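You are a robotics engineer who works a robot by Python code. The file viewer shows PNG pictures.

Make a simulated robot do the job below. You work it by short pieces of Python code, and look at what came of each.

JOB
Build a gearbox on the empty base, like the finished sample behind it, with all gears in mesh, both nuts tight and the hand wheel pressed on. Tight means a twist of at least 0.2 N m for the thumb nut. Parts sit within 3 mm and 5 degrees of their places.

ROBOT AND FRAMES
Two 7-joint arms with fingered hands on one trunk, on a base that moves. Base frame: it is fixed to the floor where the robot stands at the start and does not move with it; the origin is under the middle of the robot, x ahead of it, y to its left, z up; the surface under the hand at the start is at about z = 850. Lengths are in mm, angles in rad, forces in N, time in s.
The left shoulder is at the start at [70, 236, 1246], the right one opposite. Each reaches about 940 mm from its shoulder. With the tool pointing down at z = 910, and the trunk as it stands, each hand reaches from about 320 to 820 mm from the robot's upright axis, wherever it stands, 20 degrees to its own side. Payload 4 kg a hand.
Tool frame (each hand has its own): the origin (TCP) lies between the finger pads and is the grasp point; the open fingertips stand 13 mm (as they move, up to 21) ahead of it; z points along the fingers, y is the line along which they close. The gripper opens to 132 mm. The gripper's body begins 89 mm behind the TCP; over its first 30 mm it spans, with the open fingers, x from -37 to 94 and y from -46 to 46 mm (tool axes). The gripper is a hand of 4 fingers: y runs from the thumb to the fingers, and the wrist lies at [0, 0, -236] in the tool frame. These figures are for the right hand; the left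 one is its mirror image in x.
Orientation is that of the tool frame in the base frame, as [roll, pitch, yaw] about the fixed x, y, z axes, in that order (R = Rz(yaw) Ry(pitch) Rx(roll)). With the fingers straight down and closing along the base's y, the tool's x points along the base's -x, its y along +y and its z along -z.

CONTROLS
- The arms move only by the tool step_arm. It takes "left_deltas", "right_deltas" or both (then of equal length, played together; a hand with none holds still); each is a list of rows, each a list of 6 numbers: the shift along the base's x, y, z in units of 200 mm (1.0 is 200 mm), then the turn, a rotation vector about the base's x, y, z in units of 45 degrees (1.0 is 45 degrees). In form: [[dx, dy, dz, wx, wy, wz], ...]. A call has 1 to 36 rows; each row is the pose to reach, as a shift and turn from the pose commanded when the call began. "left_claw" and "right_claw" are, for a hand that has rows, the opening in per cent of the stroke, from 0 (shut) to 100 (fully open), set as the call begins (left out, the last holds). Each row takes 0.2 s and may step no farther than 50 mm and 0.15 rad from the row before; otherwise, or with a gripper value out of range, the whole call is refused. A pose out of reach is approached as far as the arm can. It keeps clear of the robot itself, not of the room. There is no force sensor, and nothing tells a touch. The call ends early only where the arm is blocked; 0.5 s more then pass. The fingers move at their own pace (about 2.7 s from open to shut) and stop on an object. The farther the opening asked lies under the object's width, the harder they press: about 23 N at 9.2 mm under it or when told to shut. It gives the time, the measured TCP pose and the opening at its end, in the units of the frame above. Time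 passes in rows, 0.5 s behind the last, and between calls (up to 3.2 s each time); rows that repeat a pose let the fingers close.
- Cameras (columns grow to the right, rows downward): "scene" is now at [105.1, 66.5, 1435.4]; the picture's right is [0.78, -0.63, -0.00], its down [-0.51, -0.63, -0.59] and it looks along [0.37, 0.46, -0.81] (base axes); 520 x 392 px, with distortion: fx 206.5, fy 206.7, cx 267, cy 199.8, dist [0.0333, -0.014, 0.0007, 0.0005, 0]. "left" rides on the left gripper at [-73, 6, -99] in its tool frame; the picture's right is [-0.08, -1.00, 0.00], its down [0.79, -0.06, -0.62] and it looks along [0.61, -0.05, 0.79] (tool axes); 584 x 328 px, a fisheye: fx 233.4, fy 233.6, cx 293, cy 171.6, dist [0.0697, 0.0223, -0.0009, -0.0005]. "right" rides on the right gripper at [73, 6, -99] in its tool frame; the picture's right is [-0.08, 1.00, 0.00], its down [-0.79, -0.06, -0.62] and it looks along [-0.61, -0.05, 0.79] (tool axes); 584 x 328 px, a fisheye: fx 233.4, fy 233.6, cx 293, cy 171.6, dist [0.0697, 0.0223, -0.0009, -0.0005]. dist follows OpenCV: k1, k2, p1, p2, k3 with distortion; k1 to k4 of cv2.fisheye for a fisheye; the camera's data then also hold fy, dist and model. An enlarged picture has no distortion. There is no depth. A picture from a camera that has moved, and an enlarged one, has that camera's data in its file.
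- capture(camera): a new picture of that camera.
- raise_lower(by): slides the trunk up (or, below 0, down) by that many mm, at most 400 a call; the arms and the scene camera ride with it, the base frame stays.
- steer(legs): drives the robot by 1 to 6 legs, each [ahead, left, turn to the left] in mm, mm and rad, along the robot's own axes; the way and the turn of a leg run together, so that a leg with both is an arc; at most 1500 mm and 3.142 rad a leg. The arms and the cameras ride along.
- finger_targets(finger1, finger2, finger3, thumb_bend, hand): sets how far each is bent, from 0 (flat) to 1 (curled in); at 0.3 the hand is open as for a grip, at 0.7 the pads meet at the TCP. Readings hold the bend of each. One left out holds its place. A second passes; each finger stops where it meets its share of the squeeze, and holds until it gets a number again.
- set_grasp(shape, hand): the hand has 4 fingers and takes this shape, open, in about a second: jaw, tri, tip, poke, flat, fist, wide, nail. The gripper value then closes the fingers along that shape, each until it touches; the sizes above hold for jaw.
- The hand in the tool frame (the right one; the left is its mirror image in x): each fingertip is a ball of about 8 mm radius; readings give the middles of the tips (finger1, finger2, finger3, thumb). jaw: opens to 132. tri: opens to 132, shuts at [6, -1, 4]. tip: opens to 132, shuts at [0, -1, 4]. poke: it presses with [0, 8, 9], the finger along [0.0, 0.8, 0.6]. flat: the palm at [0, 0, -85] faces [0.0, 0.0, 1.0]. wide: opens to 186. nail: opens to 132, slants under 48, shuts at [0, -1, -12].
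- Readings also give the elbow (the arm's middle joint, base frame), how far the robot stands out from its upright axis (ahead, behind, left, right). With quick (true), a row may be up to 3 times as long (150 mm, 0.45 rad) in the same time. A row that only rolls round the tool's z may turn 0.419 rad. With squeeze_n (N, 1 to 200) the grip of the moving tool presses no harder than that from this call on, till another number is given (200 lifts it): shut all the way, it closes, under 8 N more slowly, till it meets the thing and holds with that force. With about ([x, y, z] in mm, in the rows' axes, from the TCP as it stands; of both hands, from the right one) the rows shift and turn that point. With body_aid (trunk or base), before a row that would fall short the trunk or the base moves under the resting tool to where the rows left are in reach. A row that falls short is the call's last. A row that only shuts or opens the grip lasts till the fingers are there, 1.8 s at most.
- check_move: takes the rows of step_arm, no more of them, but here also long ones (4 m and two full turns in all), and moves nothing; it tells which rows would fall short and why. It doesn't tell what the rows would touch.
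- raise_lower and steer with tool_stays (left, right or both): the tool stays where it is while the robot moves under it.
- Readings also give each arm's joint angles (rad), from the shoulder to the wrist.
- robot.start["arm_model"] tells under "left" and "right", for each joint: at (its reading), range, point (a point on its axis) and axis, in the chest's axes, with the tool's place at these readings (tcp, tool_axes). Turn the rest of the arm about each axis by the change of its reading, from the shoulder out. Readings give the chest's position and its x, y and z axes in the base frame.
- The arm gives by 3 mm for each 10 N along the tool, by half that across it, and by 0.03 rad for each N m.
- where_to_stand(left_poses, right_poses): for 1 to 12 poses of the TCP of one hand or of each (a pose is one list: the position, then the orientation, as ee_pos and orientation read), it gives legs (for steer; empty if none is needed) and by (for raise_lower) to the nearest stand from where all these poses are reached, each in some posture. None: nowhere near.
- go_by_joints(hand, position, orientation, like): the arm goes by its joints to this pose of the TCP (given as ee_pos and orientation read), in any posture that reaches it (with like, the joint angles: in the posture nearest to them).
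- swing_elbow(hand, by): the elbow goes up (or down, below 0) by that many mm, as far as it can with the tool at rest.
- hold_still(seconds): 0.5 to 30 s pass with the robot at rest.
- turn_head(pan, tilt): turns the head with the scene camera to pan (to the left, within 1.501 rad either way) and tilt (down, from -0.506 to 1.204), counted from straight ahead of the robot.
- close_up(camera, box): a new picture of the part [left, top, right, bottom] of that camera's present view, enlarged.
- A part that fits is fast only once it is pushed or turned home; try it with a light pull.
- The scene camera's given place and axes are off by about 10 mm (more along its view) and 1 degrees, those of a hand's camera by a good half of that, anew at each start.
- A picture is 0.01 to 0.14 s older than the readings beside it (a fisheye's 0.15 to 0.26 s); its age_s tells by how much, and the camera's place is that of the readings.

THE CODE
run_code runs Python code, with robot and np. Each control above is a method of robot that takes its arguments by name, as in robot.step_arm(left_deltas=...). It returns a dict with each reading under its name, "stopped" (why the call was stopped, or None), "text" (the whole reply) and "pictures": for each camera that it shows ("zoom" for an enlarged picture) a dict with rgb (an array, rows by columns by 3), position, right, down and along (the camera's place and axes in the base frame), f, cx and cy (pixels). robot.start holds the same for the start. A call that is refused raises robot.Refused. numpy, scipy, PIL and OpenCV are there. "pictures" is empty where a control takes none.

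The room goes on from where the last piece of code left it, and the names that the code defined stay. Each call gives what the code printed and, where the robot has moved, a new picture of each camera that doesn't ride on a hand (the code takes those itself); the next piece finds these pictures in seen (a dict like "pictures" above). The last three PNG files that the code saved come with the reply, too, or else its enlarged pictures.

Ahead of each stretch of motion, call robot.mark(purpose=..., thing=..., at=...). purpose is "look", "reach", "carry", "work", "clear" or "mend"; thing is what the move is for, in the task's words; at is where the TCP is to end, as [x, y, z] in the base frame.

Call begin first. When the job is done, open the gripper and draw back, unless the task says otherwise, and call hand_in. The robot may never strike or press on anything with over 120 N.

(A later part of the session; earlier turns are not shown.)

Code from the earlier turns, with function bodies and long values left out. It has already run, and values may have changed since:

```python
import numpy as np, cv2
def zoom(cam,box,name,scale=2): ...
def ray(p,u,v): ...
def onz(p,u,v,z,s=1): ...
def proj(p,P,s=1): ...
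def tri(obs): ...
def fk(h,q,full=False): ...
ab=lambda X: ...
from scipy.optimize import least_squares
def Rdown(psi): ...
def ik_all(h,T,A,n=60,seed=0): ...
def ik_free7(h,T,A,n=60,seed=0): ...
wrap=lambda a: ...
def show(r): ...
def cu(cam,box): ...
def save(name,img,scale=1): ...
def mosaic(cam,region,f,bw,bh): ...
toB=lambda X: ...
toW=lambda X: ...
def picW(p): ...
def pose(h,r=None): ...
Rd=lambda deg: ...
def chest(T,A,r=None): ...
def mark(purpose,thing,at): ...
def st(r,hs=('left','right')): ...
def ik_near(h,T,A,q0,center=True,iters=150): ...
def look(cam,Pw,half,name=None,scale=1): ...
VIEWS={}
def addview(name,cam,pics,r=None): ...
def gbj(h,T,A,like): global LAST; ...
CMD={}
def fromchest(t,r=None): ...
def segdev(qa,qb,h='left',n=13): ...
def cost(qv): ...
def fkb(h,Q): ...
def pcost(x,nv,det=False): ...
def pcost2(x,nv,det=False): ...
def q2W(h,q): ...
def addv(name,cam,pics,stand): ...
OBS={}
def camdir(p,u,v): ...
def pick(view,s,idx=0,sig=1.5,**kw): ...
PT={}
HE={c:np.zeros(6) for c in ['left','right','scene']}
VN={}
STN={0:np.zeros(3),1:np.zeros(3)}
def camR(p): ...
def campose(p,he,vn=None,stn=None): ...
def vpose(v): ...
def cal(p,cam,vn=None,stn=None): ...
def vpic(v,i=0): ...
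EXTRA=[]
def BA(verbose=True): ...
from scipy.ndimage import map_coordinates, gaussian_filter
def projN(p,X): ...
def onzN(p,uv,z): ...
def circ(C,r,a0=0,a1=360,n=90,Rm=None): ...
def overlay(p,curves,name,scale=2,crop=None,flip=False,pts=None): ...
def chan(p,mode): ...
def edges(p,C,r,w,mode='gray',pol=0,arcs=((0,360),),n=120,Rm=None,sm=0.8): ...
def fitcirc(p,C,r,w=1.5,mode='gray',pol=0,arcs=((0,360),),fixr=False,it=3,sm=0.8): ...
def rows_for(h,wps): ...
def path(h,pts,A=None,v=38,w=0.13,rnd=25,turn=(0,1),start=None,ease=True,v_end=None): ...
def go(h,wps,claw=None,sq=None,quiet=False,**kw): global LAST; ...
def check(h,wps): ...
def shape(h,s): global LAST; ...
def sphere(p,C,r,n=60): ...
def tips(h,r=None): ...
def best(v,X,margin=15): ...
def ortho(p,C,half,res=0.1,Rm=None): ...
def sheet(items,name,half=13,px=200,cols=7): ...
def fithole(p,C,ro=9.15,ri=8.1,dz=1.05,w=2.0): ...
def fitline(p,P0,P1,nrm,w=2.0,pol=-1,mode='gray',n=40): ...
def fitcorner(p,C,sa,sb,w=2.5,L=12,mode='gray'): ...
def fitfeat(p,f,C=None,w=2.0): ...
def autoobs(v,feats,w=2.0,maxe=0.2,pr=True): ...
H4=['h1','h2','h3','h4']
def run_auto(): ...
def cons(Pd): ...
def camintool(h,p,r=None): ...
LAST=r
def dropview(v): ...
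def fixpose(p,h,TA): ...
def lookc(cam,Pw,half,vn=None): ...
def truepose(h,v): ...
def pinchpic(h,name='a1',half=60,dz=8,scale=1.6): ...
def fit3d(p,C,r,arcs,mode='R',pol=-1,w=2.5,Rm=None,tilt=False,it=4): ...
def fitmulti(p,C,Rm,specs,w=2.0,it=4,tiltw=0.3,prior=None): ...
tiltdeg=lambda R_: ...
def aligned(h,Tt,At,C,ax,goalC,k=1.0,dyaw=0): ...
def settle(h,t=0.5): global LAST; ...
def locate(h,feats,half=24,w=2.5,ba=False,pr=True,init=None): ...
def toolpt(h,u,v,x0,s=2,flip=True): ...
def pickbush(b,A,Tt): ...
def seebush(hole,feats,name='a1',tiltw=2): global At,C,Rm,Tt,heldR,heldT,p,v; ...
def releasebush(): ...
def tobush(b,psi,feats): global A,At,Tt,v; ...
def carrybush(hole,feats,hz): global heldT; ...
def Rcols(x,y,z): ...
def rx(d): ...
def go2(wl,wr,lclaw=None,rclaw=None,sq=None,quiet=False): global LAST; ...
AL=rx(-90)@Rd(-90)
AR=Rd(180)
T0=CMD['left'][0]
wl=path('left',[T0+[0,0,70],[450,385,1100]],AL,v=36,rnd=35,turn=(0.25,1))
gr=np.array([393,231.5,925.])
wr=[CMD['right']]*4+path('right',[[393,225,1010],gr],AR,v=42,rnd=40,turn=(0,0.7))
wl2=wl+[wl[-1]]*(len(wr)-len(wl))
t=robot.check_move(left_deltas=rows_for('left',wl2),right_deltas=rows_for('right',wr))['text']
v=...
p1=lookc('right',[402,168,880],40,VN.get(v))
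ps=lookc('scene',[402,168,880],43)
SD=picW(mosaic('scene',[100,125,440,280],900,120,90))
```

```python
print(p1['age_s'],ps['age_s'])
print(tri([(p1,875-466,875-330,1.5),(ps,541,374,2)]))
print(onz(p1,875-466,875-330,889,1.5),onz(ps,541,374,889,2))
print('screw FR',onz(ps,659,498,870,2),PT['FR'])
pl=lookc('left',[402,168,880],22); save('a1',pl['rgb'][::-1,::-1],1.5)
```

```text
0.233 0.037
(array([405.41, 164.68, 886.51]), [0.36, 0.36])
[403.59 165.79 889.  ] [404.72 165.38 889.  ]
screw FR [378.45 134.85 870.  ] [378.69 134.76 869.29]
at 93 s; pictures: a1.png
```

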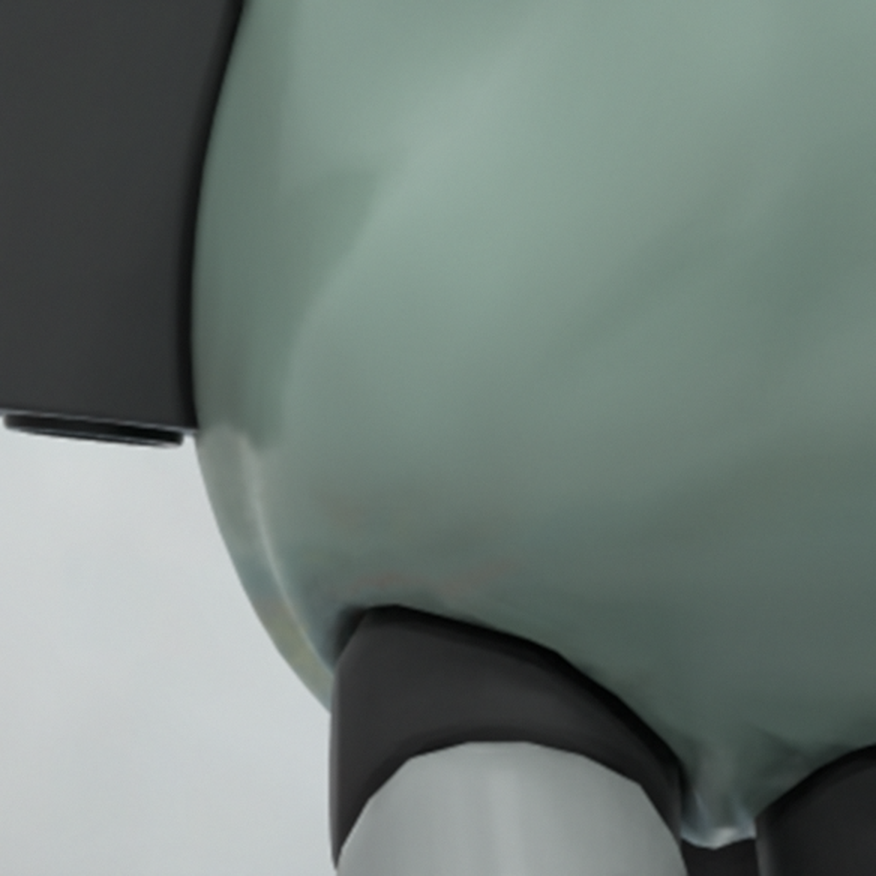

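```python
def fithole(p,C,ro=9.15,ri=8.1,dz=1.05,w=2.0,mode='gray'):
    C=np.array(C,float); G=gaussian_filter(chan(p,mode),0.8)
    for it in range(4):
        v=C-p['position']; sh=v[:2]/v[2]*dz
        t=np.radians(np.arange(0,360,4.)); U=np.c_[np.cos(t),np.sin(t)]
        rin=U@sh+np.sqrt(np.maximum(ri**2-(U[:,0]*sh[1]-U[:,1]*sh[0])**2,0)); far=U@(v[:2]/np.linalg.norm(v[:2]))
        re=np.where(far<-0.3,ro,np.minimum(ro,rin)); ww=[w,1.2,.8,.6][it]; rs=np.linspace(-ww,ww,41); E=[]
        for u,r0,fa in zip(U,re,far):
            uv=projN(p,np.c_[C[:2]+np.outer(r0+rs,u),np.full(41,C[2])]); g=gaussian_filter(np.gradient(map_coordinates(G,[uv[:,1],uv[:,0]],order=1)),1.5); k=int(np.argmax(g))
            if 0<k<40: E.append((u[0],u[1],rs[k],g[k]))
        E=np.array(E); s=least_squares(lambda x:E[:,:2]@x-E[:,2],[0,0],loss='cauchy',f_scale=0.2); C[:2]+=s.x
    return C,float(np.median(np.abs(s.fun)))
def fitflat(p,C,specs,w=2.0,it=4):
    """upright body of coaxial circles at a known height: only its place on the plane is fitted"""
    C=np.array(C,float); d=C-p['position']; a0=np.degrees(np.arctan2(d[1],d[0]))
    for i in range(it):
        Xs=[];rs=[]
        for dz,r,arcs,mode,pol in specs:
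            E,S=edges(p,C+[0,0,dz],r,max(w*0.55**i,0.6),mode,pol,[(a+a0,b+a0) for a,b in arcs],n=150); E=E[S>0.3*np.median(S)]; Xs.append(onzN(p,E,C[2]+dz)[:,:2]); rs+=[r]*len(E)
        X=np.vstack(Xs); s=least_squares(lambda x:np.linalg.norm(X-x,axis=1)-rs,C[:2],loss='cauchy',f_scale=0.12); C[:2]=s.x
    return C,float(np.median(np.abs(s.fun)))
BSIL=[(0,11.03,((-75,75),),'brass',-1),(-7.7,10.75,((105,150),(210,255)),'brass',-1)]
_ff=fitfeat
def fitfeat(p,f,C=None,w=2.0):
    C=PT[f] if C is None else C
    if f[0]=='B' and f[1] in '1234': return fitflat(p,C,BSIL,w+.5)
    if f[0]=='r': return fithole(p,C,6.3,5.3,1.0,w,'R') if f not in('r1','r6') else fithole(p,C,5.6,4.6,1.0,w,'R')
    if f[0]=='h': return fithole(p,C,w=w)
    return _ff(p,f,C,w)
for k in '1234': PT['B'+k]=PT['h'+k]+[0,0,7.4]
v,Tt,At=locate('right',['B2','h4','cFR','cFL','r4','r5','r6','r3'],w=3)
sheet([(v,f) for f in ['B2','h4','cFR','cFL','r3','r4','r5','r6']],'a1',cols=8)
```

```text
R27v B2:-0.4,0.0/0.08 h4:-0.0,-0.1/0.06 cFR:0.1,0.0/0.02 cFL:-0.0,-0.0/0.17 r4:0.1,-0.0/0.04 r5:0.1,0.0/0.05 r6:-0.1,-0.0/0.14 r3:0.0,-0.0/0.03
R27v VN [ 1.56 -0.64  1.44] [-0.08  0.19 -0.09] true [394.41 232.25 927.1 ] [   0.28   -0.08 -179.89] true-cmd [1.41 0.75 2.1 ]
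at 93 s; pictures: a1.png
```

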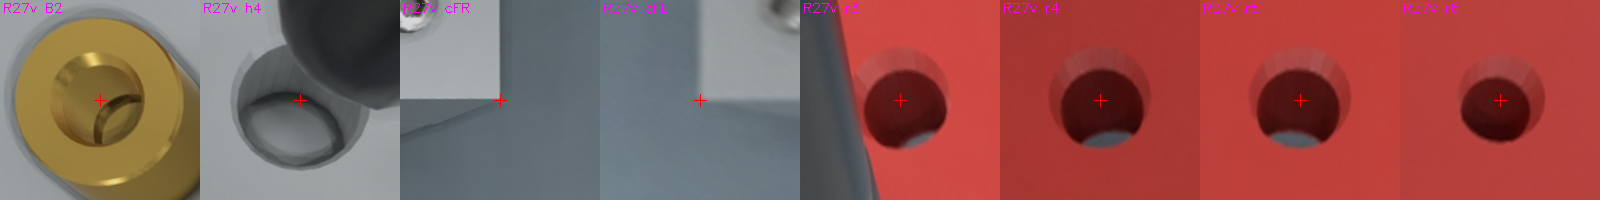

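```python
import inspect
def BA(verbose=True,last=6):
    fs=sorted({f for v,f in OBS}); vs=[v for v in VIEWS if any(k[0]==v for k in OBS)]; cs=list(HE); ss=list(STN)
    x0=np.r_[np.ravel([HE[c] for c in cs]),np.ravel([VN.get(v,np.zeros(6)) for v in vs]),np.ravel([STN[s] for s in ss]),np.ravel([PT[f] for f in fs])]
    i1=18;i2=i1+6*len(vs);i3=i2+3*len(ss)
    sg=np.r_[np.ravel([[7,7,7,.012,.012,.012] if c=='scene' else [3.5,3.5,3.5,.007,.007,.007] for c in cs]),np.ravel([[2,2,1.5,.002,.002,.002] if VIEWS[v]['cam']=='scene' else [1.1,1.1,.9,.0015,.0015,.0015] for v in vs]),np.ravel([[2,2,.003]]*len(ss))]
    byv={v:([fs.index(k[1]) for k in OBS if k[0]==v],np.array([OBS[k][0] for k in OBS if k[0]==v]),np.array([OBS[k][1] for k in OBS if k[0]==v])) for v in vs}
    bas={v:(np.cross(b[1],[0,1,0])/np.linalg.norm(np.cross(b[1],[0,1,0]),axis=1)[:,None]) for v,b in byv.items()}; bas={v:(e,np.cross(byv[v][1],e)) for v,e in bas.items()}
    def vres(x,j,v,det=False):
        X=x[i3:].reshape(-1,3); V=VIEWS[v]; k=cs.index(V['cam']); s=V['stand']
        c,R=campose(V['pics'][0],x[6*k:6*k+6],x[i1+6*j:i1+6*j+6],x[i2+3*ss.index(s):i2+3*ss.index(s)+3] if s in ss else None)
        idx,d,sig=byv[v]; q=(X[idx]-c)@R; L=np.linalg.norm(q,axis=1)
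        e=np.c_[(q*bas[v][0]).sum(1),(q*bas[v][1]).sum(1)]
        if det: return [(fs[i],float(np.hypot(*ee))) for i,ee in zip(idx,e)]
        rr=e/(L*sig)[:,None]; n2=(rr**2).sum(1); return (rr*((np.log1p(n2/9)*9/(n2+1e-12)+1e-12)**.5)[:,None]).ravel()
    ext=lambda x:np.concatenate([np.ravel(ex(dict(zip(fs,x[i3:].reshape(-1,3))))) for ex in EXTRA])
    fun=lambda x:np.concatenate([x[:i3]/sg]+[vres(x,j,v) for j,v in enumerate(vs)]+[ext(x)])
    sc=np.r_[sg,np.ones(3*len(fs))]
    def jac(x):
        B=[np.c_[np.diag(1/sg),np.zeros((i3,3*len(fs)))]]
        for j,v in enumerate(vs):
            V=VIEWS[v]; k=cs.index(V['cam']); cols=list(range(6*k,6*k+6))+list(range(i1+6*j,i1+6*j+6))+[i3+3*i+a for i in byv[v][0] for a in range(3)]
            if V['stand'] in ss: cols+=list(range(i2+3*ss.index(V['stand']),i2+3*ss.index(V['stand'])+3))
            r0=vres(x,j,v); J=np.zeros((len(r0),len(x)))
            for c in cols: y=x.copy(); y[c]+=sc[c]*1e-4; J[:,c]=(vres(y,j,v)-r0)/(sc[c]*1e-4)
            B.append(J)
        r0=ext(x); J=np.zeros((len(r0),len(x)))
        for c in range(i3,len(x)): y=x.copy(); y[c]+=1e-4; J[:,c]=(ext(y)-r0)/1e-4
        return np.vstack(B+[J])
    s=least_squares(fun,x0,jac=jac,x_scale=sc,max_nfev=15); x=s.x
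    sd=np.sqrt(np.diag(np.linalg.inv(s.jac.T@s.jac+1e-6*np.eye(len(x)))))
    old={f:PT[f].copy() for f in fs}
    for k,c in enumerate(cs): HE[c]=x[6*k:6*k+6]
    for j,v in enumerate(vs): VN[v]=x[i1+6*j:i1+6*j+6]
    for j,k in enumerate(ss): STN[k]=x[i2+3*j:i2+3*j+3]
    for j,f in enumerate(fs): PT[f]=x[i3+3*j:i3+3*j+3]
    sh=np.mean([PT[f]-old[f] for f in H4],0)
    for f in PT:
        if f not in fs: PT[f]=PT[f]+sh
    if verbose:
        print('cost',round(s.cost,1),'n',len(s.fun)-len(x),'map shift',sh)
        for k,c in enumerate(cs): print(c,HE[c][:3],np.degrees(HE[c][3:]),'+-',sd[6*k:6*k+3],np.degrees(sd[6*k+3:6*k+6]))
        for j,v in list(enumerate(vs))[-last:]: D=vres(x,j,v,True); w=max(D,key=lambda t:t[1]); print(' ',v,VN[v][:3],np.degrees(VN[v][3:]),'worst %s %.2f'%w)
def cons2(Pd):
    o=[]
    for k in '1234':
        if 'B'+k in Pd: o+=list((Pd['B'+k]-Pd['h'+k]-[0,0,7.4])/np.array([.25,.25,.2]))
    return o+[0]
EXTRA[:]=[cons,cons2]
BA(last=20)
for f in H4+['cFR','r6','B2']: print(f,PT[f])
Tt,At=truepose('right',v); off=CMD['right'][0]-Tt
pp=cal(p1['raw'],'right',VN[v]); UB=onz(pp,875-466,875-330,PT['h4'][2]+20,1.5); print('UB',UB)
A=Rd(135); g=UB-A@np.array([0,-1.5,0]); g[2]=UB[2]+22; mark('mend','bushing',g)
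go('right',path('right',[g+off],A,v=18,turn=(0,0.65))); settle('right')
v,Tt,At=locate('right',['cBR','cFR','r6','yel'],w=3)
p0=robot.capture(camera='right')['pictures']['right']; save('a0',p0['rgb'][::-1,::-1],2)
```

```text
cost 62.0 n 398 map shift [-1.01 -0.86  0.68]
left [ 0.83 -2.   -7.23] [ 0.24  0.23 -0.33] +- [0.48 1.48 1.81] [0.03 0.09 0.11]
right [-4.23  1.86 -0.48] [0.1  0.33 0.48] +- [1.04 1.72 1.91] [0.09 0.11 0.12]
scene [ 6.06  8.32 10.07] [-0.13 -0.47  0.34] +- [1.42 1.8  2.17] [0.08 0.11 0.13]
  SC [ 0.04 -0.17  0.3 ] [0.   0.03 0.01] worst BL 0.70
  L0 [ 0.13 -0.62 -0.06] [0.07 0.02 0.01] worst FL 1.02
  R0 [-0.19  0.48 -0.47] [-0.01  0.02  0.06] worst BR 0.67
  S0 [ 0.39 -0.05 -0.59] [-0.02  0.01 -0.05] worst r1 0.39
  SA [-0.01 -0.31 -0.24] [ 0.04 -0.02  0.01] worst BL 0.40
  LB [-0.33  0.43  0.85] [ 0.08  0.03 -0.05] worst cBL 0.07
  L04v [ 0.27 -0.39 -0.29] [-0.   -0.   -0.01] worst b2 0.01
  L06v [-0.28 -0.25 -0.1 ] [ 0.09  0.13 -0.07] worst b1 0.03
  L07v [ 1.42 -0.57 -0.6 ] [-0.01 -0.04  0.02] worst b2 0.03
  L08v [-0.82  0.06 -0.18] [-0.04 -0.03  0.  ] worst b2 0.02
  L10v [-0.94 -1.99 -1.02] [ 0.04 -0.05  0.07] worst cFL 0.05
  L13v [-0.35  1.59  0.12] [-0.02 -0.01  0.03] worst cFL 0.05
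  L15v [-0.45  0.46 -0.41] [-0.01 -0.01 -0.01] worst cFL 0.04
  L16v [ 0.68  1.14 -0.37] [-0.03 -0.01 -0.03] worst cBL 0.04
  L18v [-0.91 -0.09  0.05] [-0.07 -0.06  0.04] worst b1 0.04
  L19v [-0.33 -0.53  0.54] [-0.03 -0.04  0.12] worst h3 0.06
  L21v [0.54 0.42 0.53] [-0.01  0.01 -0.02] worst h3 0.04
  L24v [0.75 1.03 0.35] [-0.07  0.12 -0.03] worst b2 0.06
  L25v [-0.03 -0.43  0.53] [-0.01  0.07  0.02] worst h4 0.03
  R27v [ 0.44 -0.36  0.58] [-0.03  0.03 -0.05] worst h4 0.12
h1 [415.47 386.75 869.67]
h2 [415.44 334.23 869.69]
h3 [415.46 274.23 869.7 ]
h4 [415.48 206.7  869.7 ]
cFR [365.43 121.53 869.66]
r6 [545.03 141.75 869.5 ]
B2 [415.18 334.36 877.04]
UB [402.37 164.79 889.7 ]
t=94.8 right T=[402.4  166.04 912.3 ] rxyz=[  0.15   0.   135.16] gap=30.5 q=[1.773, 0.483, -2.19, 2.189, -1.035, -0.141, 2.393]
    meas-cmd [-0.46  1.35  2.04] [-0.11  0.1   0.16]
t=95.3 right T=[402.34 166.4  912.3 ] rxyz=[  0.15   0.06 135.16] gap=30.5 q=[1.773, 0.482, -2.19, 2.189, -1.035, -0.141, 2.393]
    meas-cmd [-0.51  1.71  2.04]
R28v cBR:-0.2,-0.0/0.01 cFR:0.1,-0.0/0.01 r6:0.1,0.0/0.12 yel:-0.0,0.0/0.04
R28v VN [-0.7   1.16 -1.02] [-0.19 -0.03 -0.03] true [401.66 167.2  911.48] [  0.26   0.21 135.12] true-cmd [-1.19  2.5   1.22]
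at 95 s; pictures: scene, a0.png
```

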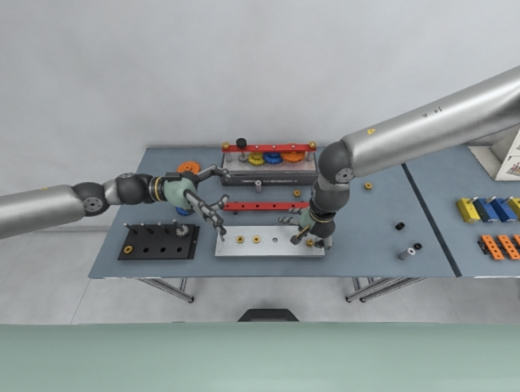

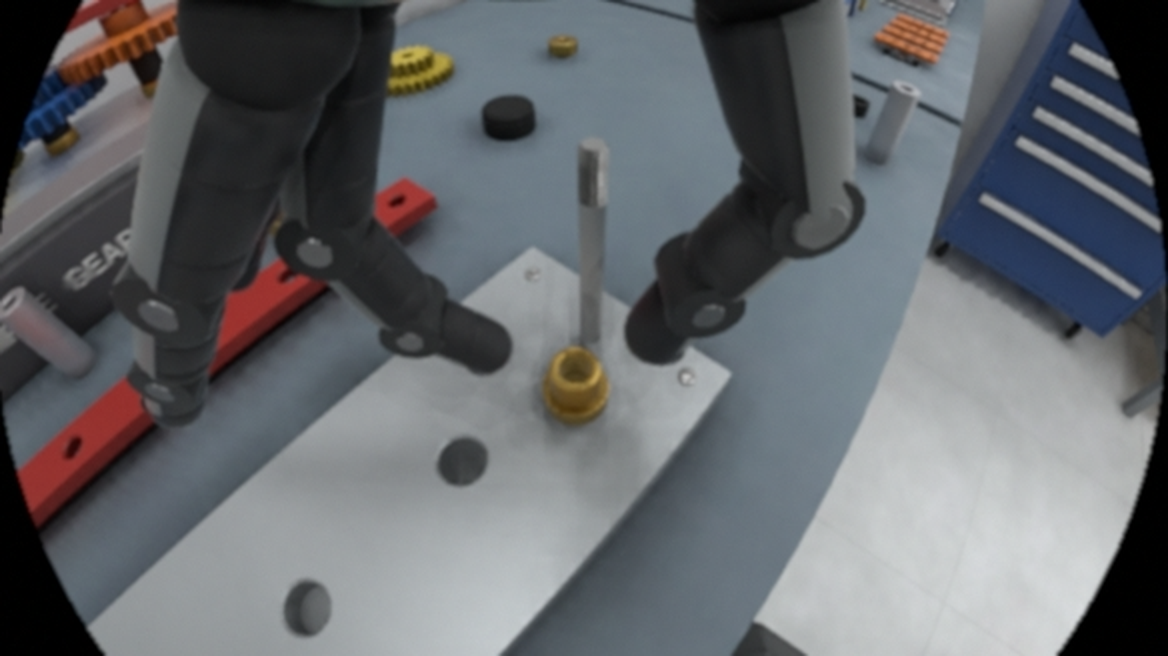

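```python
v,Tt,At=locate('right',['cBR','cFR','r6','h4','h3'],w=3)
p=lookc('right',Tt-[0,0,12],60,VN[v])
UBS=[(0,7.0,((-60,60),),'brass',-1),(-19.7,10.75,((110,250),),'brass',-1)]
UB,e=fitflat(p,[402.4,164.8,PT['h4'][2]+20],UBS,2.5); print(UB,e,'in tool',At.T@(UB-Tt))
tp=np.array([[0,23.5,4.7],[0,-25,4.2]])@At.T+Tt
overlay(p,[sphere(p,tp[0],8),sphere(p,tp[1],9),circ(UB,7),circ(UB-[0,0,19.7],10.75),circ(UB-[0,0,12],11)],'a1',1.8,flip=True)
print(LAST['right_fingertips'])
```

```text
R29v cBR:-0.1,-0.0/0.01 cFR:0.0,-0.0/0.00 r6:0.1,0.0/0.12 h4:-0.0,-0.0/0.03 h3:0.0,-0.1/0.03
R29v VN [-0.2   1.11 -0.2 ] [-0.02  0.14 -0.14] true [401.77 167.35 911.99] [  0.26  -0.03 135.02] true-cmd [-1.08  2.66  1.73]
[402.75 164.85 889.7 ] 0.09680678413378008 in tool [-2.47 -0.98 22.3 ]
[[22.9, 102.6, -11.8], [-0.3, 23.3, 5.1], [-23.3, 103.4, -11.6], [-0.3, -24.5, 3.9]]
at 95 s; pictures: a1.png
```

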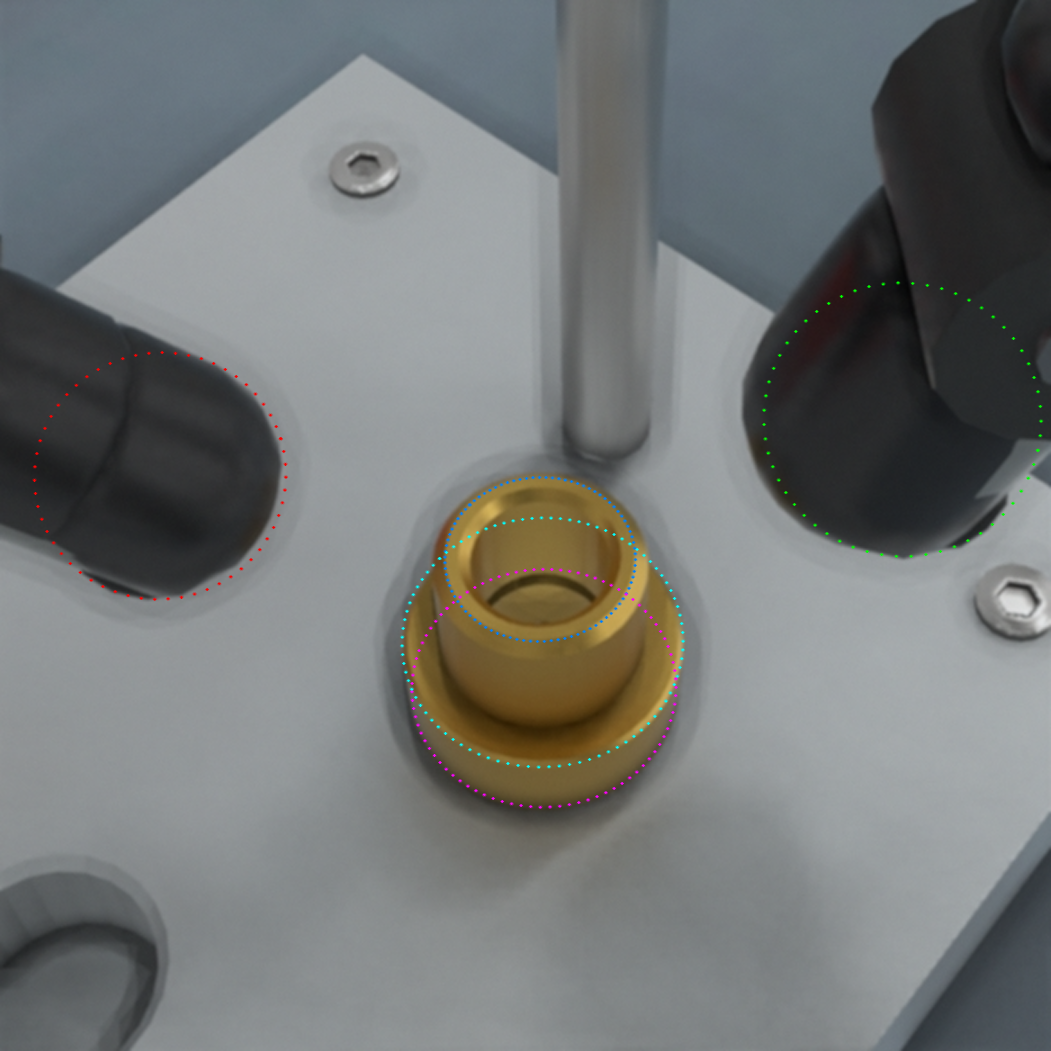

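```python
g=UB-At@np.array([0,-0.5,0.0])+(CMD['right'][0]-Tt); mark('mend','bushing',g)
go('right',path('right',[g+[0,0,8],g],A,v=9,rnd=5))
go('right',[(g,A)]*4,claw=0,sq=12)
r=go('right',[(g+[0,0,z],A) for z in (3,8,14)])
p=pinchpic('right',half=50,dz=-8,scale=1.5)
```

```text
t=96.6 right T=[402.64 165.6  889.5 ] rxyz=[  0.15   0.06 135.16] gap=30.5 q=[1.723, 0.476, -2.211, 2.15, -1.012, -0.183, 2.36]
    meas-cmd [-1.55  3.06  1.54] [-0.15  0.06  0.16]
t=98.7 right T=[402.59 165.73 889.7 ] rxyz=[  0.15   0.   135.16] gap=11.6 q=[1.723, 0.476, -2.211, 2.15, -1.012, -0.183, 2.36]
    meas-cmd [-1.6   3.19  1.74] [-0.11  0.1   0.16]
t=99.7 right T=[402.34 166.4  903.2 ] rxyz=[  0.15   0.06 135.16] gap=11.6 q=[1.749, 0.483, -2.192, 2.176, -1.033, -0.162, 2.381]
    meas-cmd [-1.84  3.86  1.24] [-0.15  0.06  0.16]
at 100 s; pictures: scene, a1.png
```

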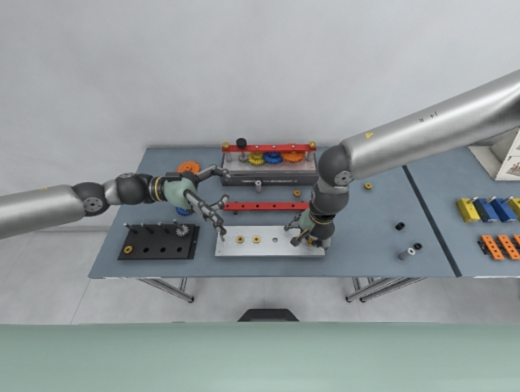

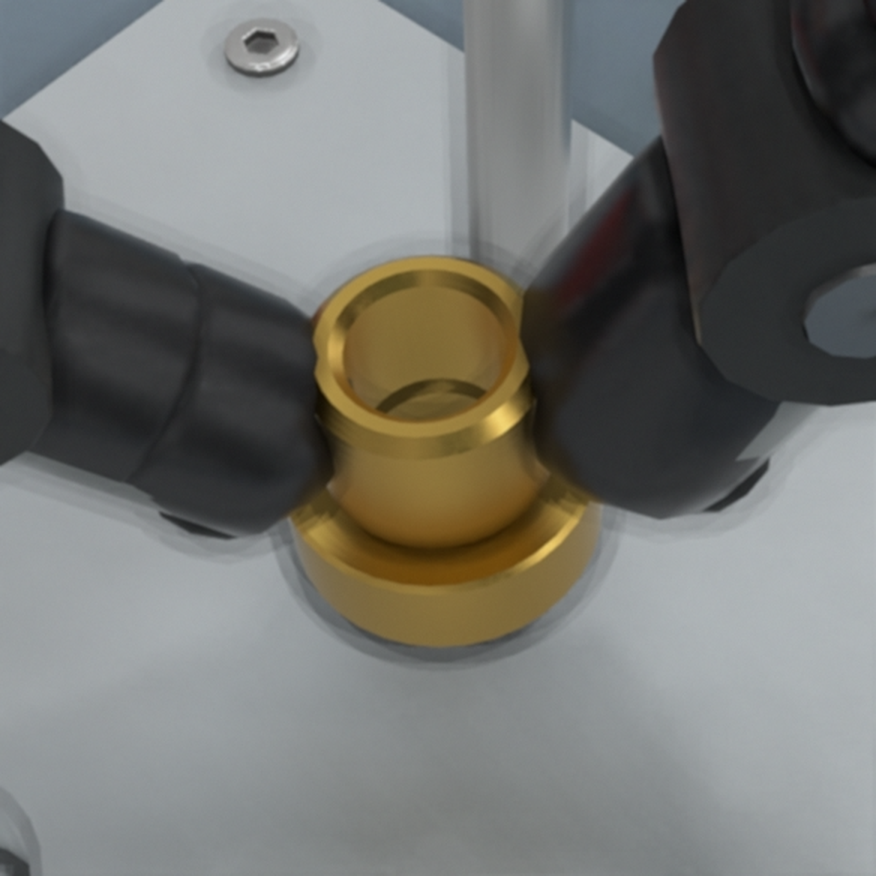

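```python
AR=rx(90)@Rd(180); T0=CMD['right'][0]; HR=np.array([450,283,1100.]); mark('mend','bushing',HR)
wr=path('right',[T0+[0,0,80],[430,230,1090],HR],AR,v=30,rnd=40,turn=(0.27,0.95),w=0.11)
w2=path('left',[[450,322,1100]],v=16); wl=[CMD['left']]*(len(wr)-len(w2))+w2; print(len(wr))
t=robot.check_move(left_deltas=rows_for('left',wl),right_deltas=rows_for('right',wr))['text']; print(t)
if 'short' not in t:
    go2(wl,wr); settle('left')
    Tl,Al=pose('left'); p=lookc('left',Tl+Al@[0,0,5],75); save('a1',p['rgb'][::-1,::-1],1.7)
    Tr,Ar=pose('right'); pr_=lookc('right',Tr+Ar@[0,0,20],75); save('a2',pr_['rgb'][::-1,::-1],1.7)
    ps=lookc('scene',Tr+Ar@[0,0,20],43); save('a3',ps['rgb'],2)
```

```text
21
every row is in reach
left fingertips at the last pose, as now bent (base frame): [[178.0, 449.0, 1077.0], [247.0, 480.0, 1100.0], [179.0, 448.0, 1123.0], [293.0, 504.0, 1100.0]]
right fingertips at the last pose, as now bent (base frame): [[265.0, 439.0, 1181.0], [285.0, 451.0, 1115.0], [307.0, 459.0, 1181.0], [286.0, 449.0, 1088.0]]
t=105.0 left T=[ 449.63  320.43 1101.  ] rxyz=[-26.05 -89.73 -64.18] gap=34.3 q=[1.155, 1.096, -1.754, 2.051, 0.096, 0.621, -0.524]
t=105.0 right T=[ 445.76  285.67 1100.1 ] rxyz=[-90.1   -0.11 179.68] gap=11.5 q=[1.386, 1.037, -2.079, 2.061, 0.302, 0.583, 1.108]
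    meas-cmd [-0.37 -1.57  1.  ] [-4.24  2.67  0.1 ]
t=105.5 left T=[ 449.73  320.39 1101.1 ] rxyz=[-25.19 -89.67 -65.04] gap=34.3 q=[1.155, 1.096, -1.754, 2.051, 0.096, 0.621, -0.524]
    meas-cmd [-0.27 -1.61  1.1 ]
at 106 s; pictures: scene, a1.png, a2.png, a3.png
```

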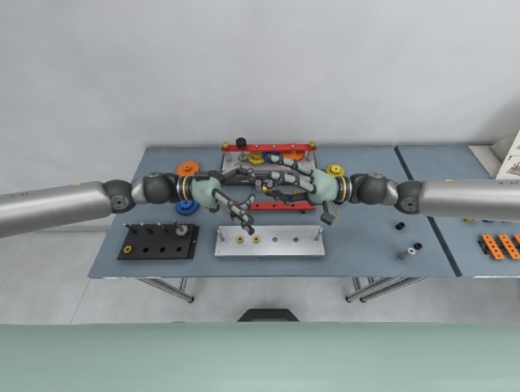

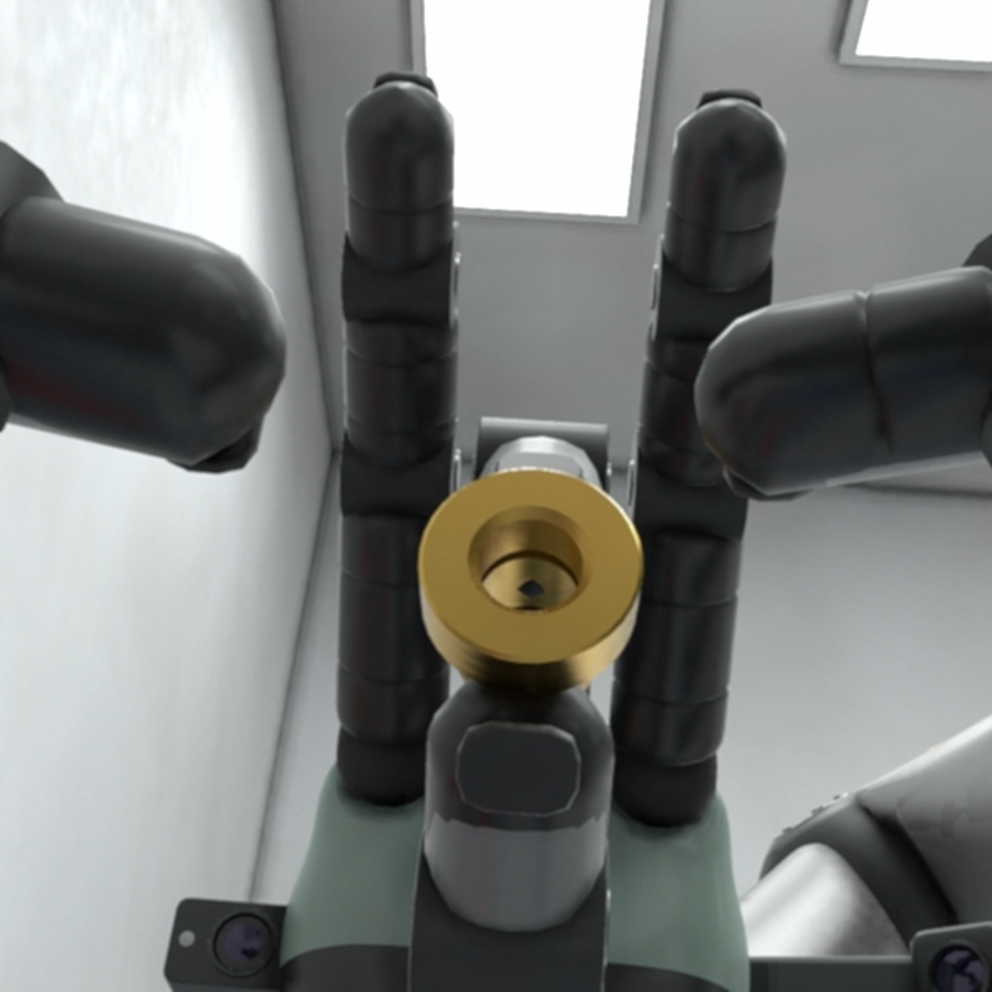

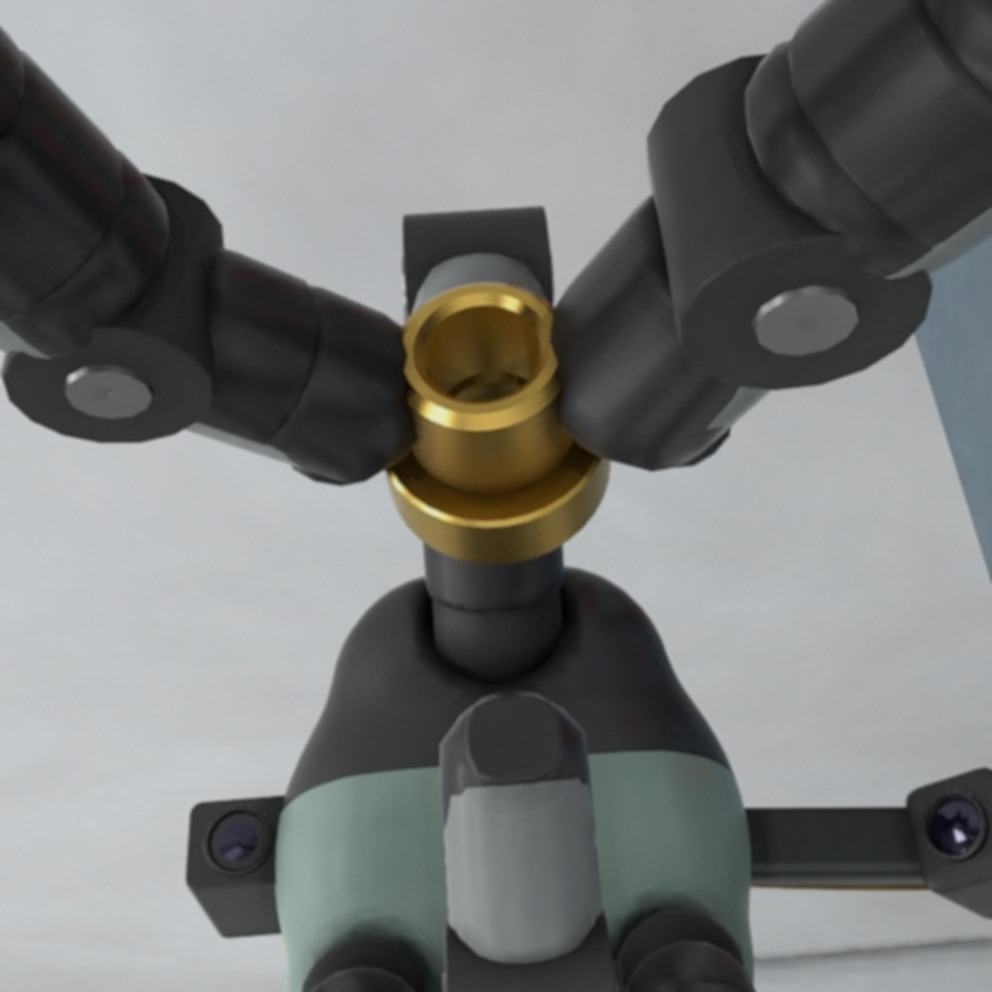

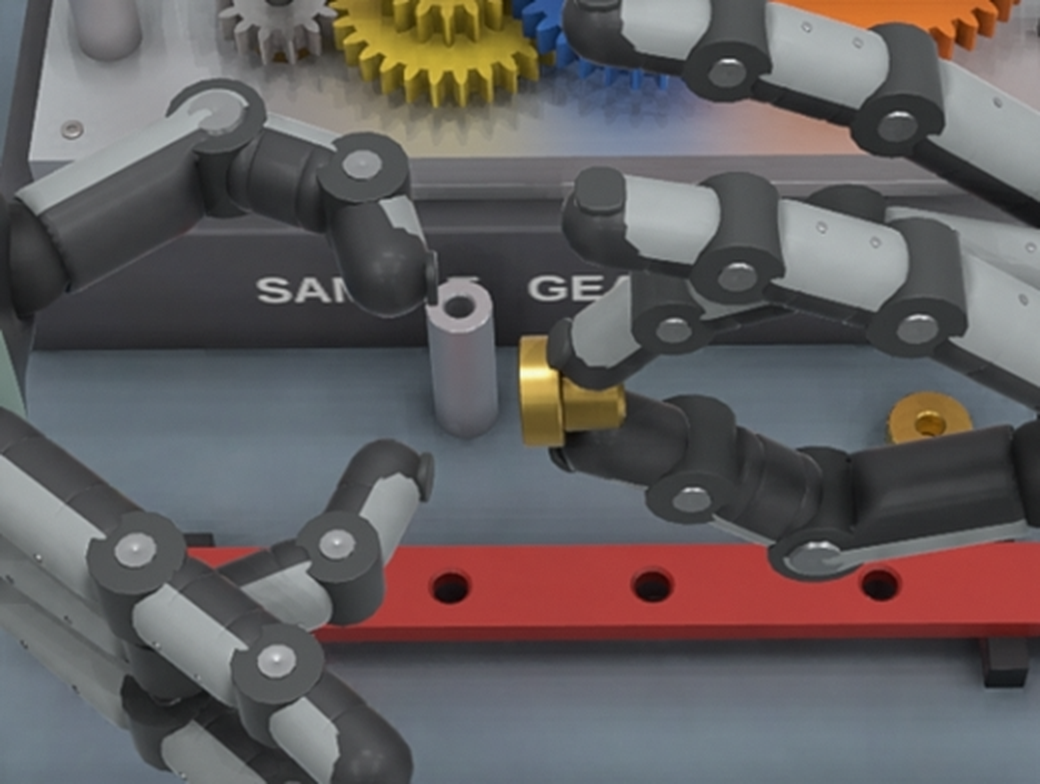

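```python
def toolview(h,p):
    """the picture as if the hand stood at the origin pointing down with yaw -90"""
    return cal(fixpose(dict(p['raw']),h,(np.zeros(3),Rd(-90))),h)
pt=toolview('left',p); R90=Rd(-90)
guess=R90@(Al.T@(Tr+Ar@[0,0,20]-Tl)); print('by readings',R90.T@guess)
SP=[(0,11.03,((-100,100),),'brass',-1),(-0.4,10.9,((125,235),),'R',-1),(-7.7,10.8,((100,125),(235,260)),'brass',-1)]
C,Rm,e,E=fitmulti(pt,guess,np.eye(3),SP,w=3,it=5,tiltw=2); print(R90.T@C,tiltdeg(Rm),e)
tp=np.array([[0,22.5,-11.3],[0,-29,-12.3]])@R90.T
overlay(pt,[circ(C,11,Rm=Rm),circ(C-7.7*Rm[:,2],10.8,Rm=Rm),sphere(pt,tp[0],8),sphere(pt,tp[1],9)],'a1',1.7,flip=True,pts=E)
```

```text
by readings [-0.9   3.8  14.74]
[-0.7   3.79 15.46] [0.57 1.61] [(-0.0, 0.1), (-0.01, 0.05), (0.01, 0.05)]
at 106 s; pictures: a1.png
```

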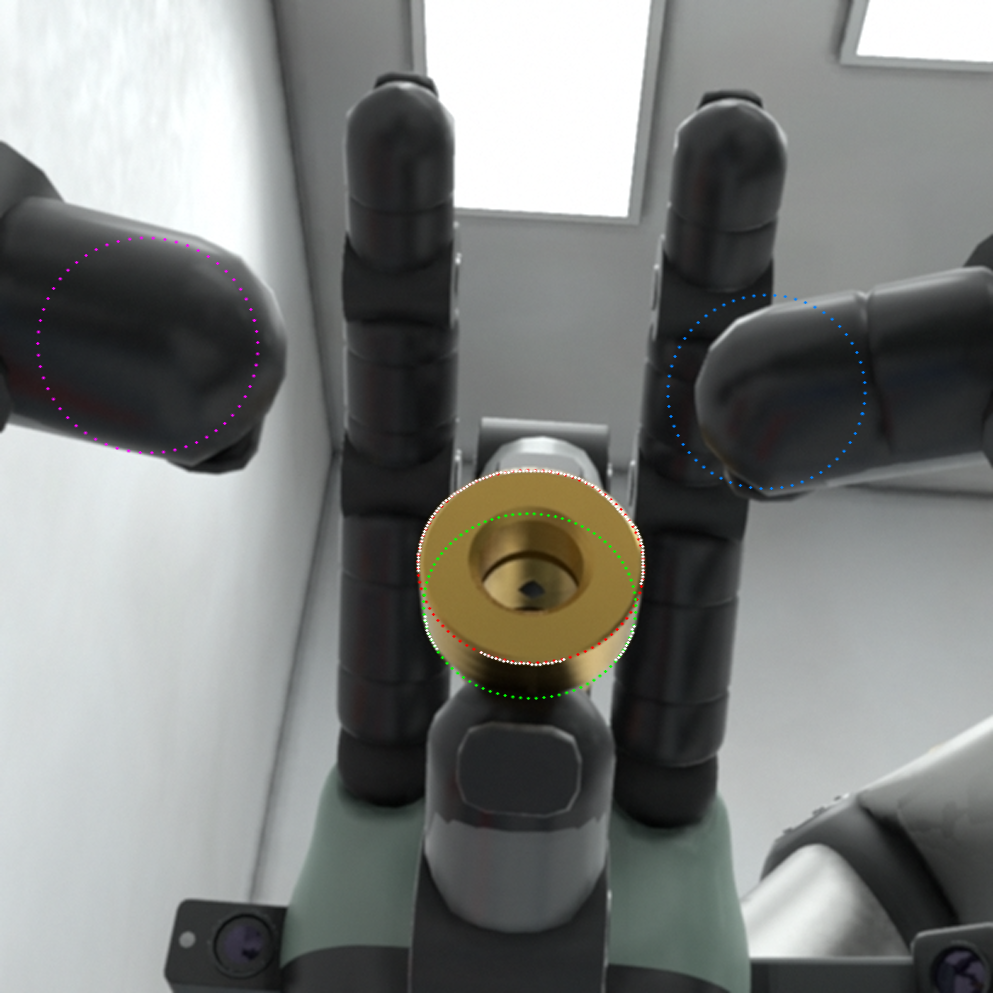

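```python
T0,A0=CMD['left']; d=Al@(R90.T@C-np.array([0,-1,-14.8])); g=T0+d; mark('mend','bushing',g)
lat=d-Al[:,2]*(d@Al[:,2])
go('left',path('left',[T0+lat+Al[:,2]*12,g],v=9,rnd=6)); settle('left')
Tl,Al=pose('left'); p=lookc('left',Tl+Al@[0,0,-8],55); pt=toolview('left',p)
C,Rm,e,E=fitmulti(pt,R90@[0,-1,-14.8],np.eye(3),SP,w=3,it=5,tiltw=2); print(R90.T@C,tiltdeg(Rm),e)
overlay(pt,[circ(C,11,Rm=Rm),circ(C-7.7*Rm[:,2],10.8,Rm=Rm)],'a1',1.5,flip=True)
ps=lookc('scene',Tr+Ar@[0,0,20],43); save('a3',ps['rgb'],2)
```

```text
t=107.0 left T=[ 444.75  293.29 1100.6 ] rxyz=[-27.94 -89.67 -62.29] gap=34.3 q=[1.155, 1.033, -1.77, 2.065, 0.112, 0.546, -0.529]
    meas-cmd [-0.34  1.53  1.44] [ 0.29  0.16 -0.22]
t=107.5 left T=[ 444.91  293.65 1100.5 ] rxyz=[-26.28 -89.67 -63.89] gap=34.3 q=[1.155, 1.033, -1.77, 2.065, 0.112, 0.545, -0.529]
    meas-cmd [-0.17  1.89  1.34]
[ -0.07  -1.73 -12.71] [-2.22  1.83] [(0.0, 0.1), (-0.04, 0.23), (0.07, 0.05)]
at 108 s; pictures: scene, a1.png, a3.png
```

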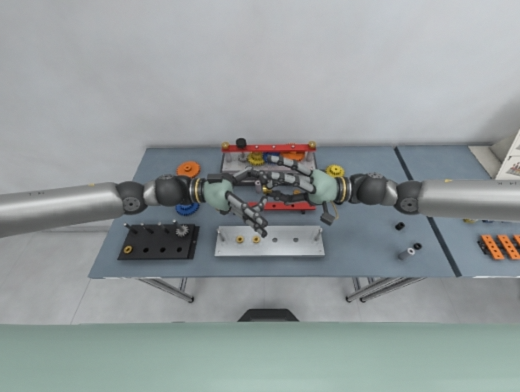

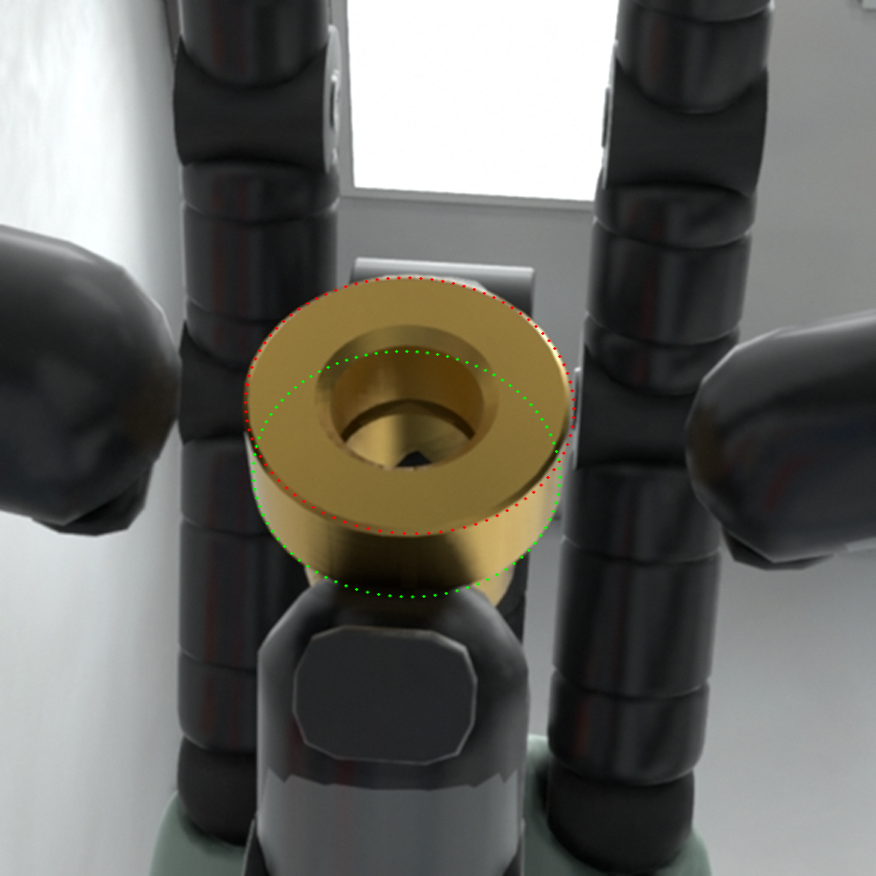

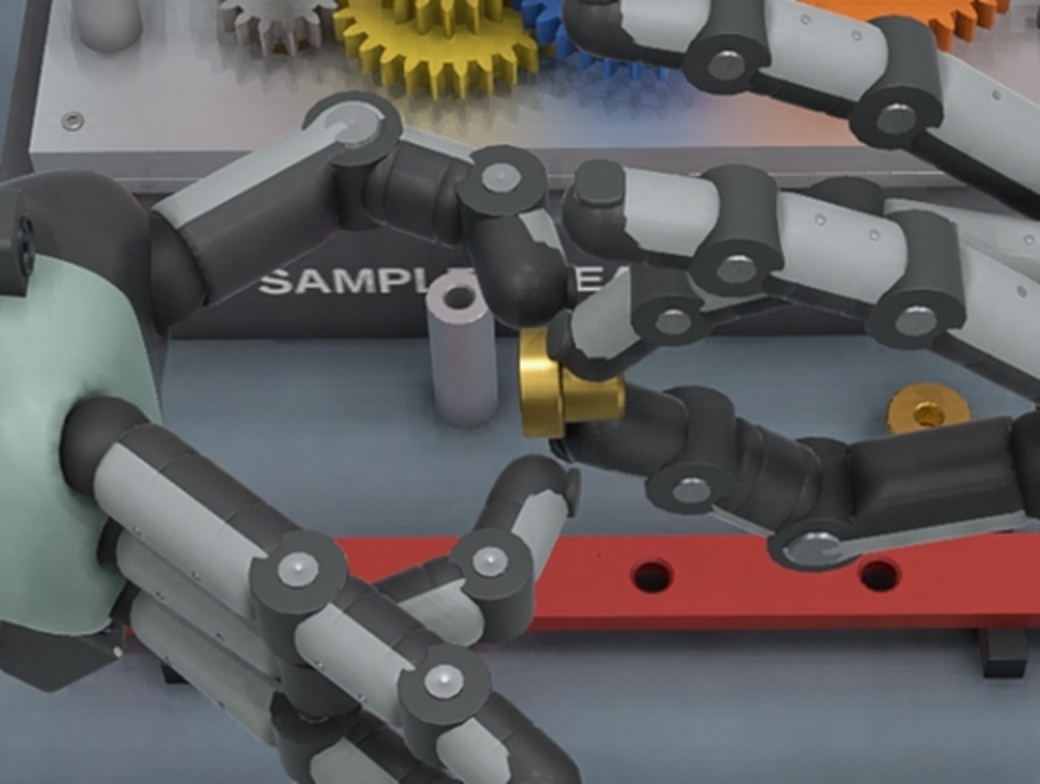

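```python
T0,A0=CMD['left']; g=T0+Al@[0,-0.6,2.4]; mark('mend','bushing',g)
r=go('left',[(g,A0)]*5,claw=0,sq=10); print(r['left_fingertips'])
Tl,Al=pose('left'); p=lookc('left',Tl+Al@[0,0,-8],55); pt=toolview('left',p); save('a1',p['rgb'][::-1,::-1],1.4)
ps=lookc('scene',Tr+Ar@[0,0,20],43); save('a3',ps['rgb'],2)
```

```text
t=109.0 left T=[ 445.48  288.66 1099.1 ] rxyz=[-27.88 -89.73 -62.46] gap=17.9 q=[1.152, 1.025, -1.77, 2.061, 0.113, 0.539, -0.531]
    meas-cmd [-0.2  -0.7  -0.04] [ 0.24  0.13 -0.34]
[[-22.3, 96.8, -6.0], [0.2, 14.3, -13.1], [23.7, 94.6, -4.7], [0.4, -19.7, -13.5]]
at 109 s; pictures: scene, a1.png, a3.png
```

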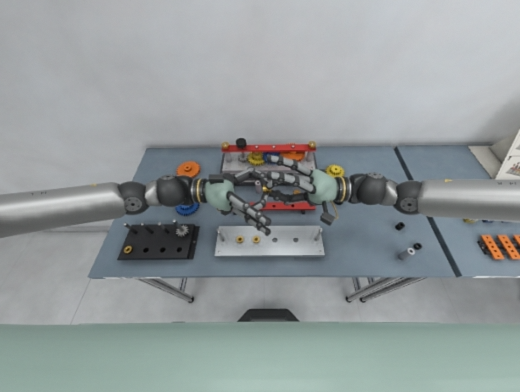

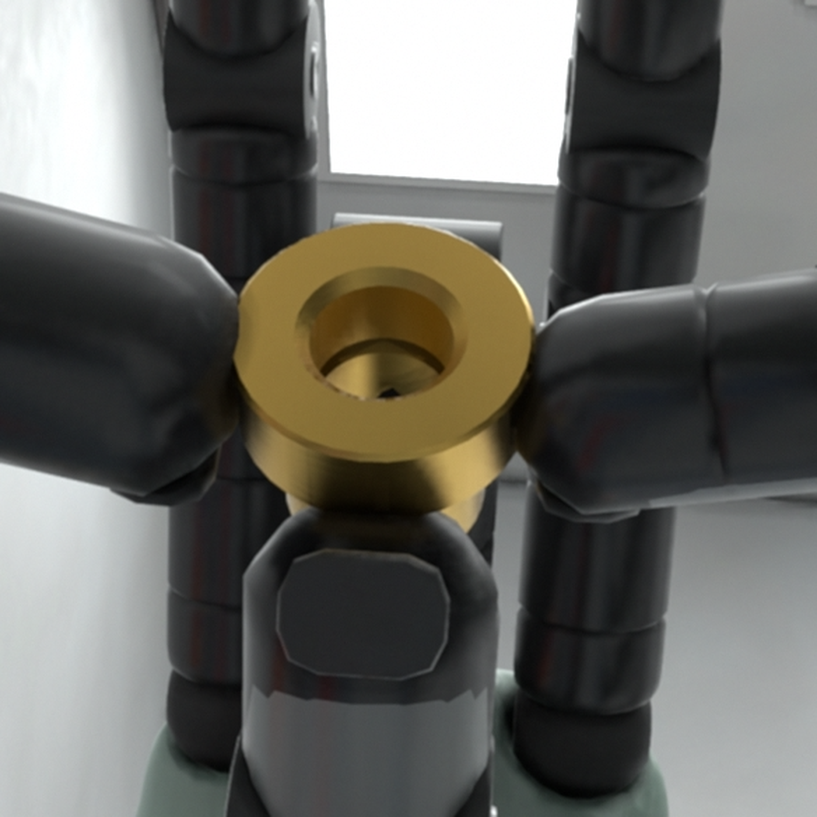

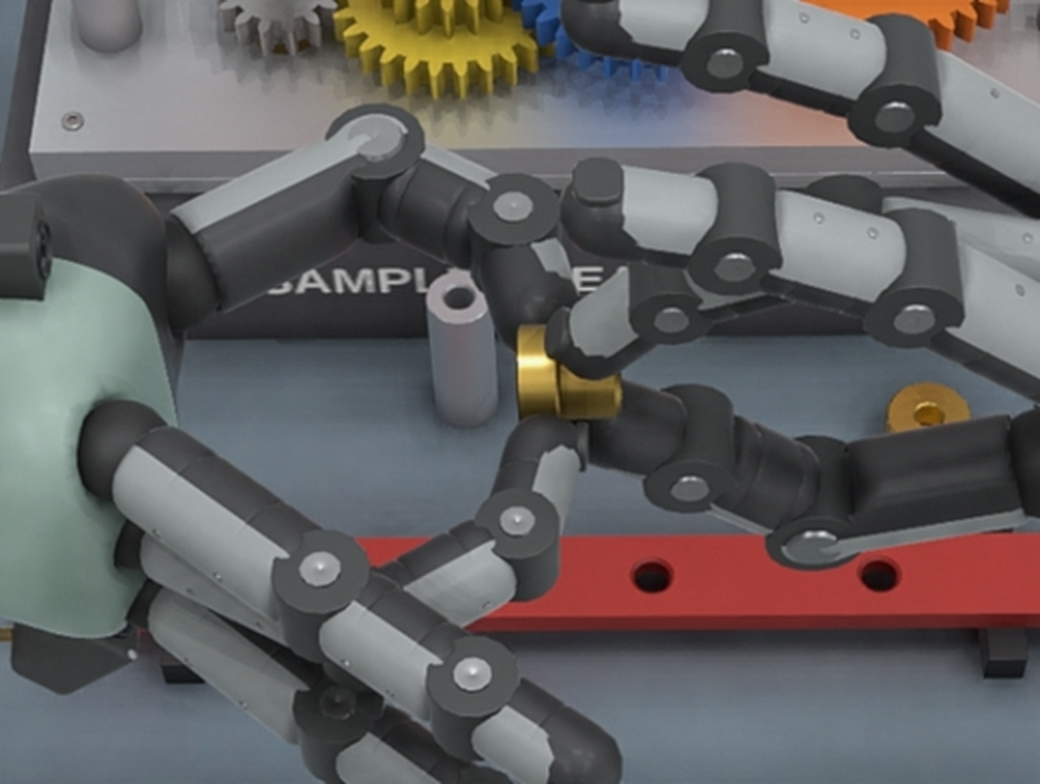

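```python
T0,A0=CMD['right']; mark('clear','bushing',T0-[0,40,0])
go('right',[(T0,A0)]*2+[(T0-[0,d_,0],A0) for d_ in (4,12,26)],claw=24,quiet=True)
Tl,Al=pose('left'); p=lookc('left',Tl+Al@[0,0,-8],55); pt=toolview('left',p)
C,Rm,e,E=fitmulti(pt,R90@[0,-2,-15.5],np.eye(3),[(0,11.03,((-60,60),),'brass',-1),(-0.4,10.9,((125,235),),'R',-1),(-19,7.8,((110,250),),'brass',-1)],w=2,it=5,tiltw=2); print(R90.T@C,tiltdeg(Rm),e)
overlay(pt,[circ(C,11,Rm=Rm),circ(C-7.7*Rm[:,2],10.8,Rm=Rm),circ(C-19*Rm[:,2],7.8,Rm=Rm)],'a1',1.4,flip=True)
```

```text
[  2.65  -2.16 -15.01] [-0.23 -0.54] [(0.0, 0.07), (-0.05, 0.21), (0.0, 0.07)]
at 112 s; pictures: scene, a1.png
```

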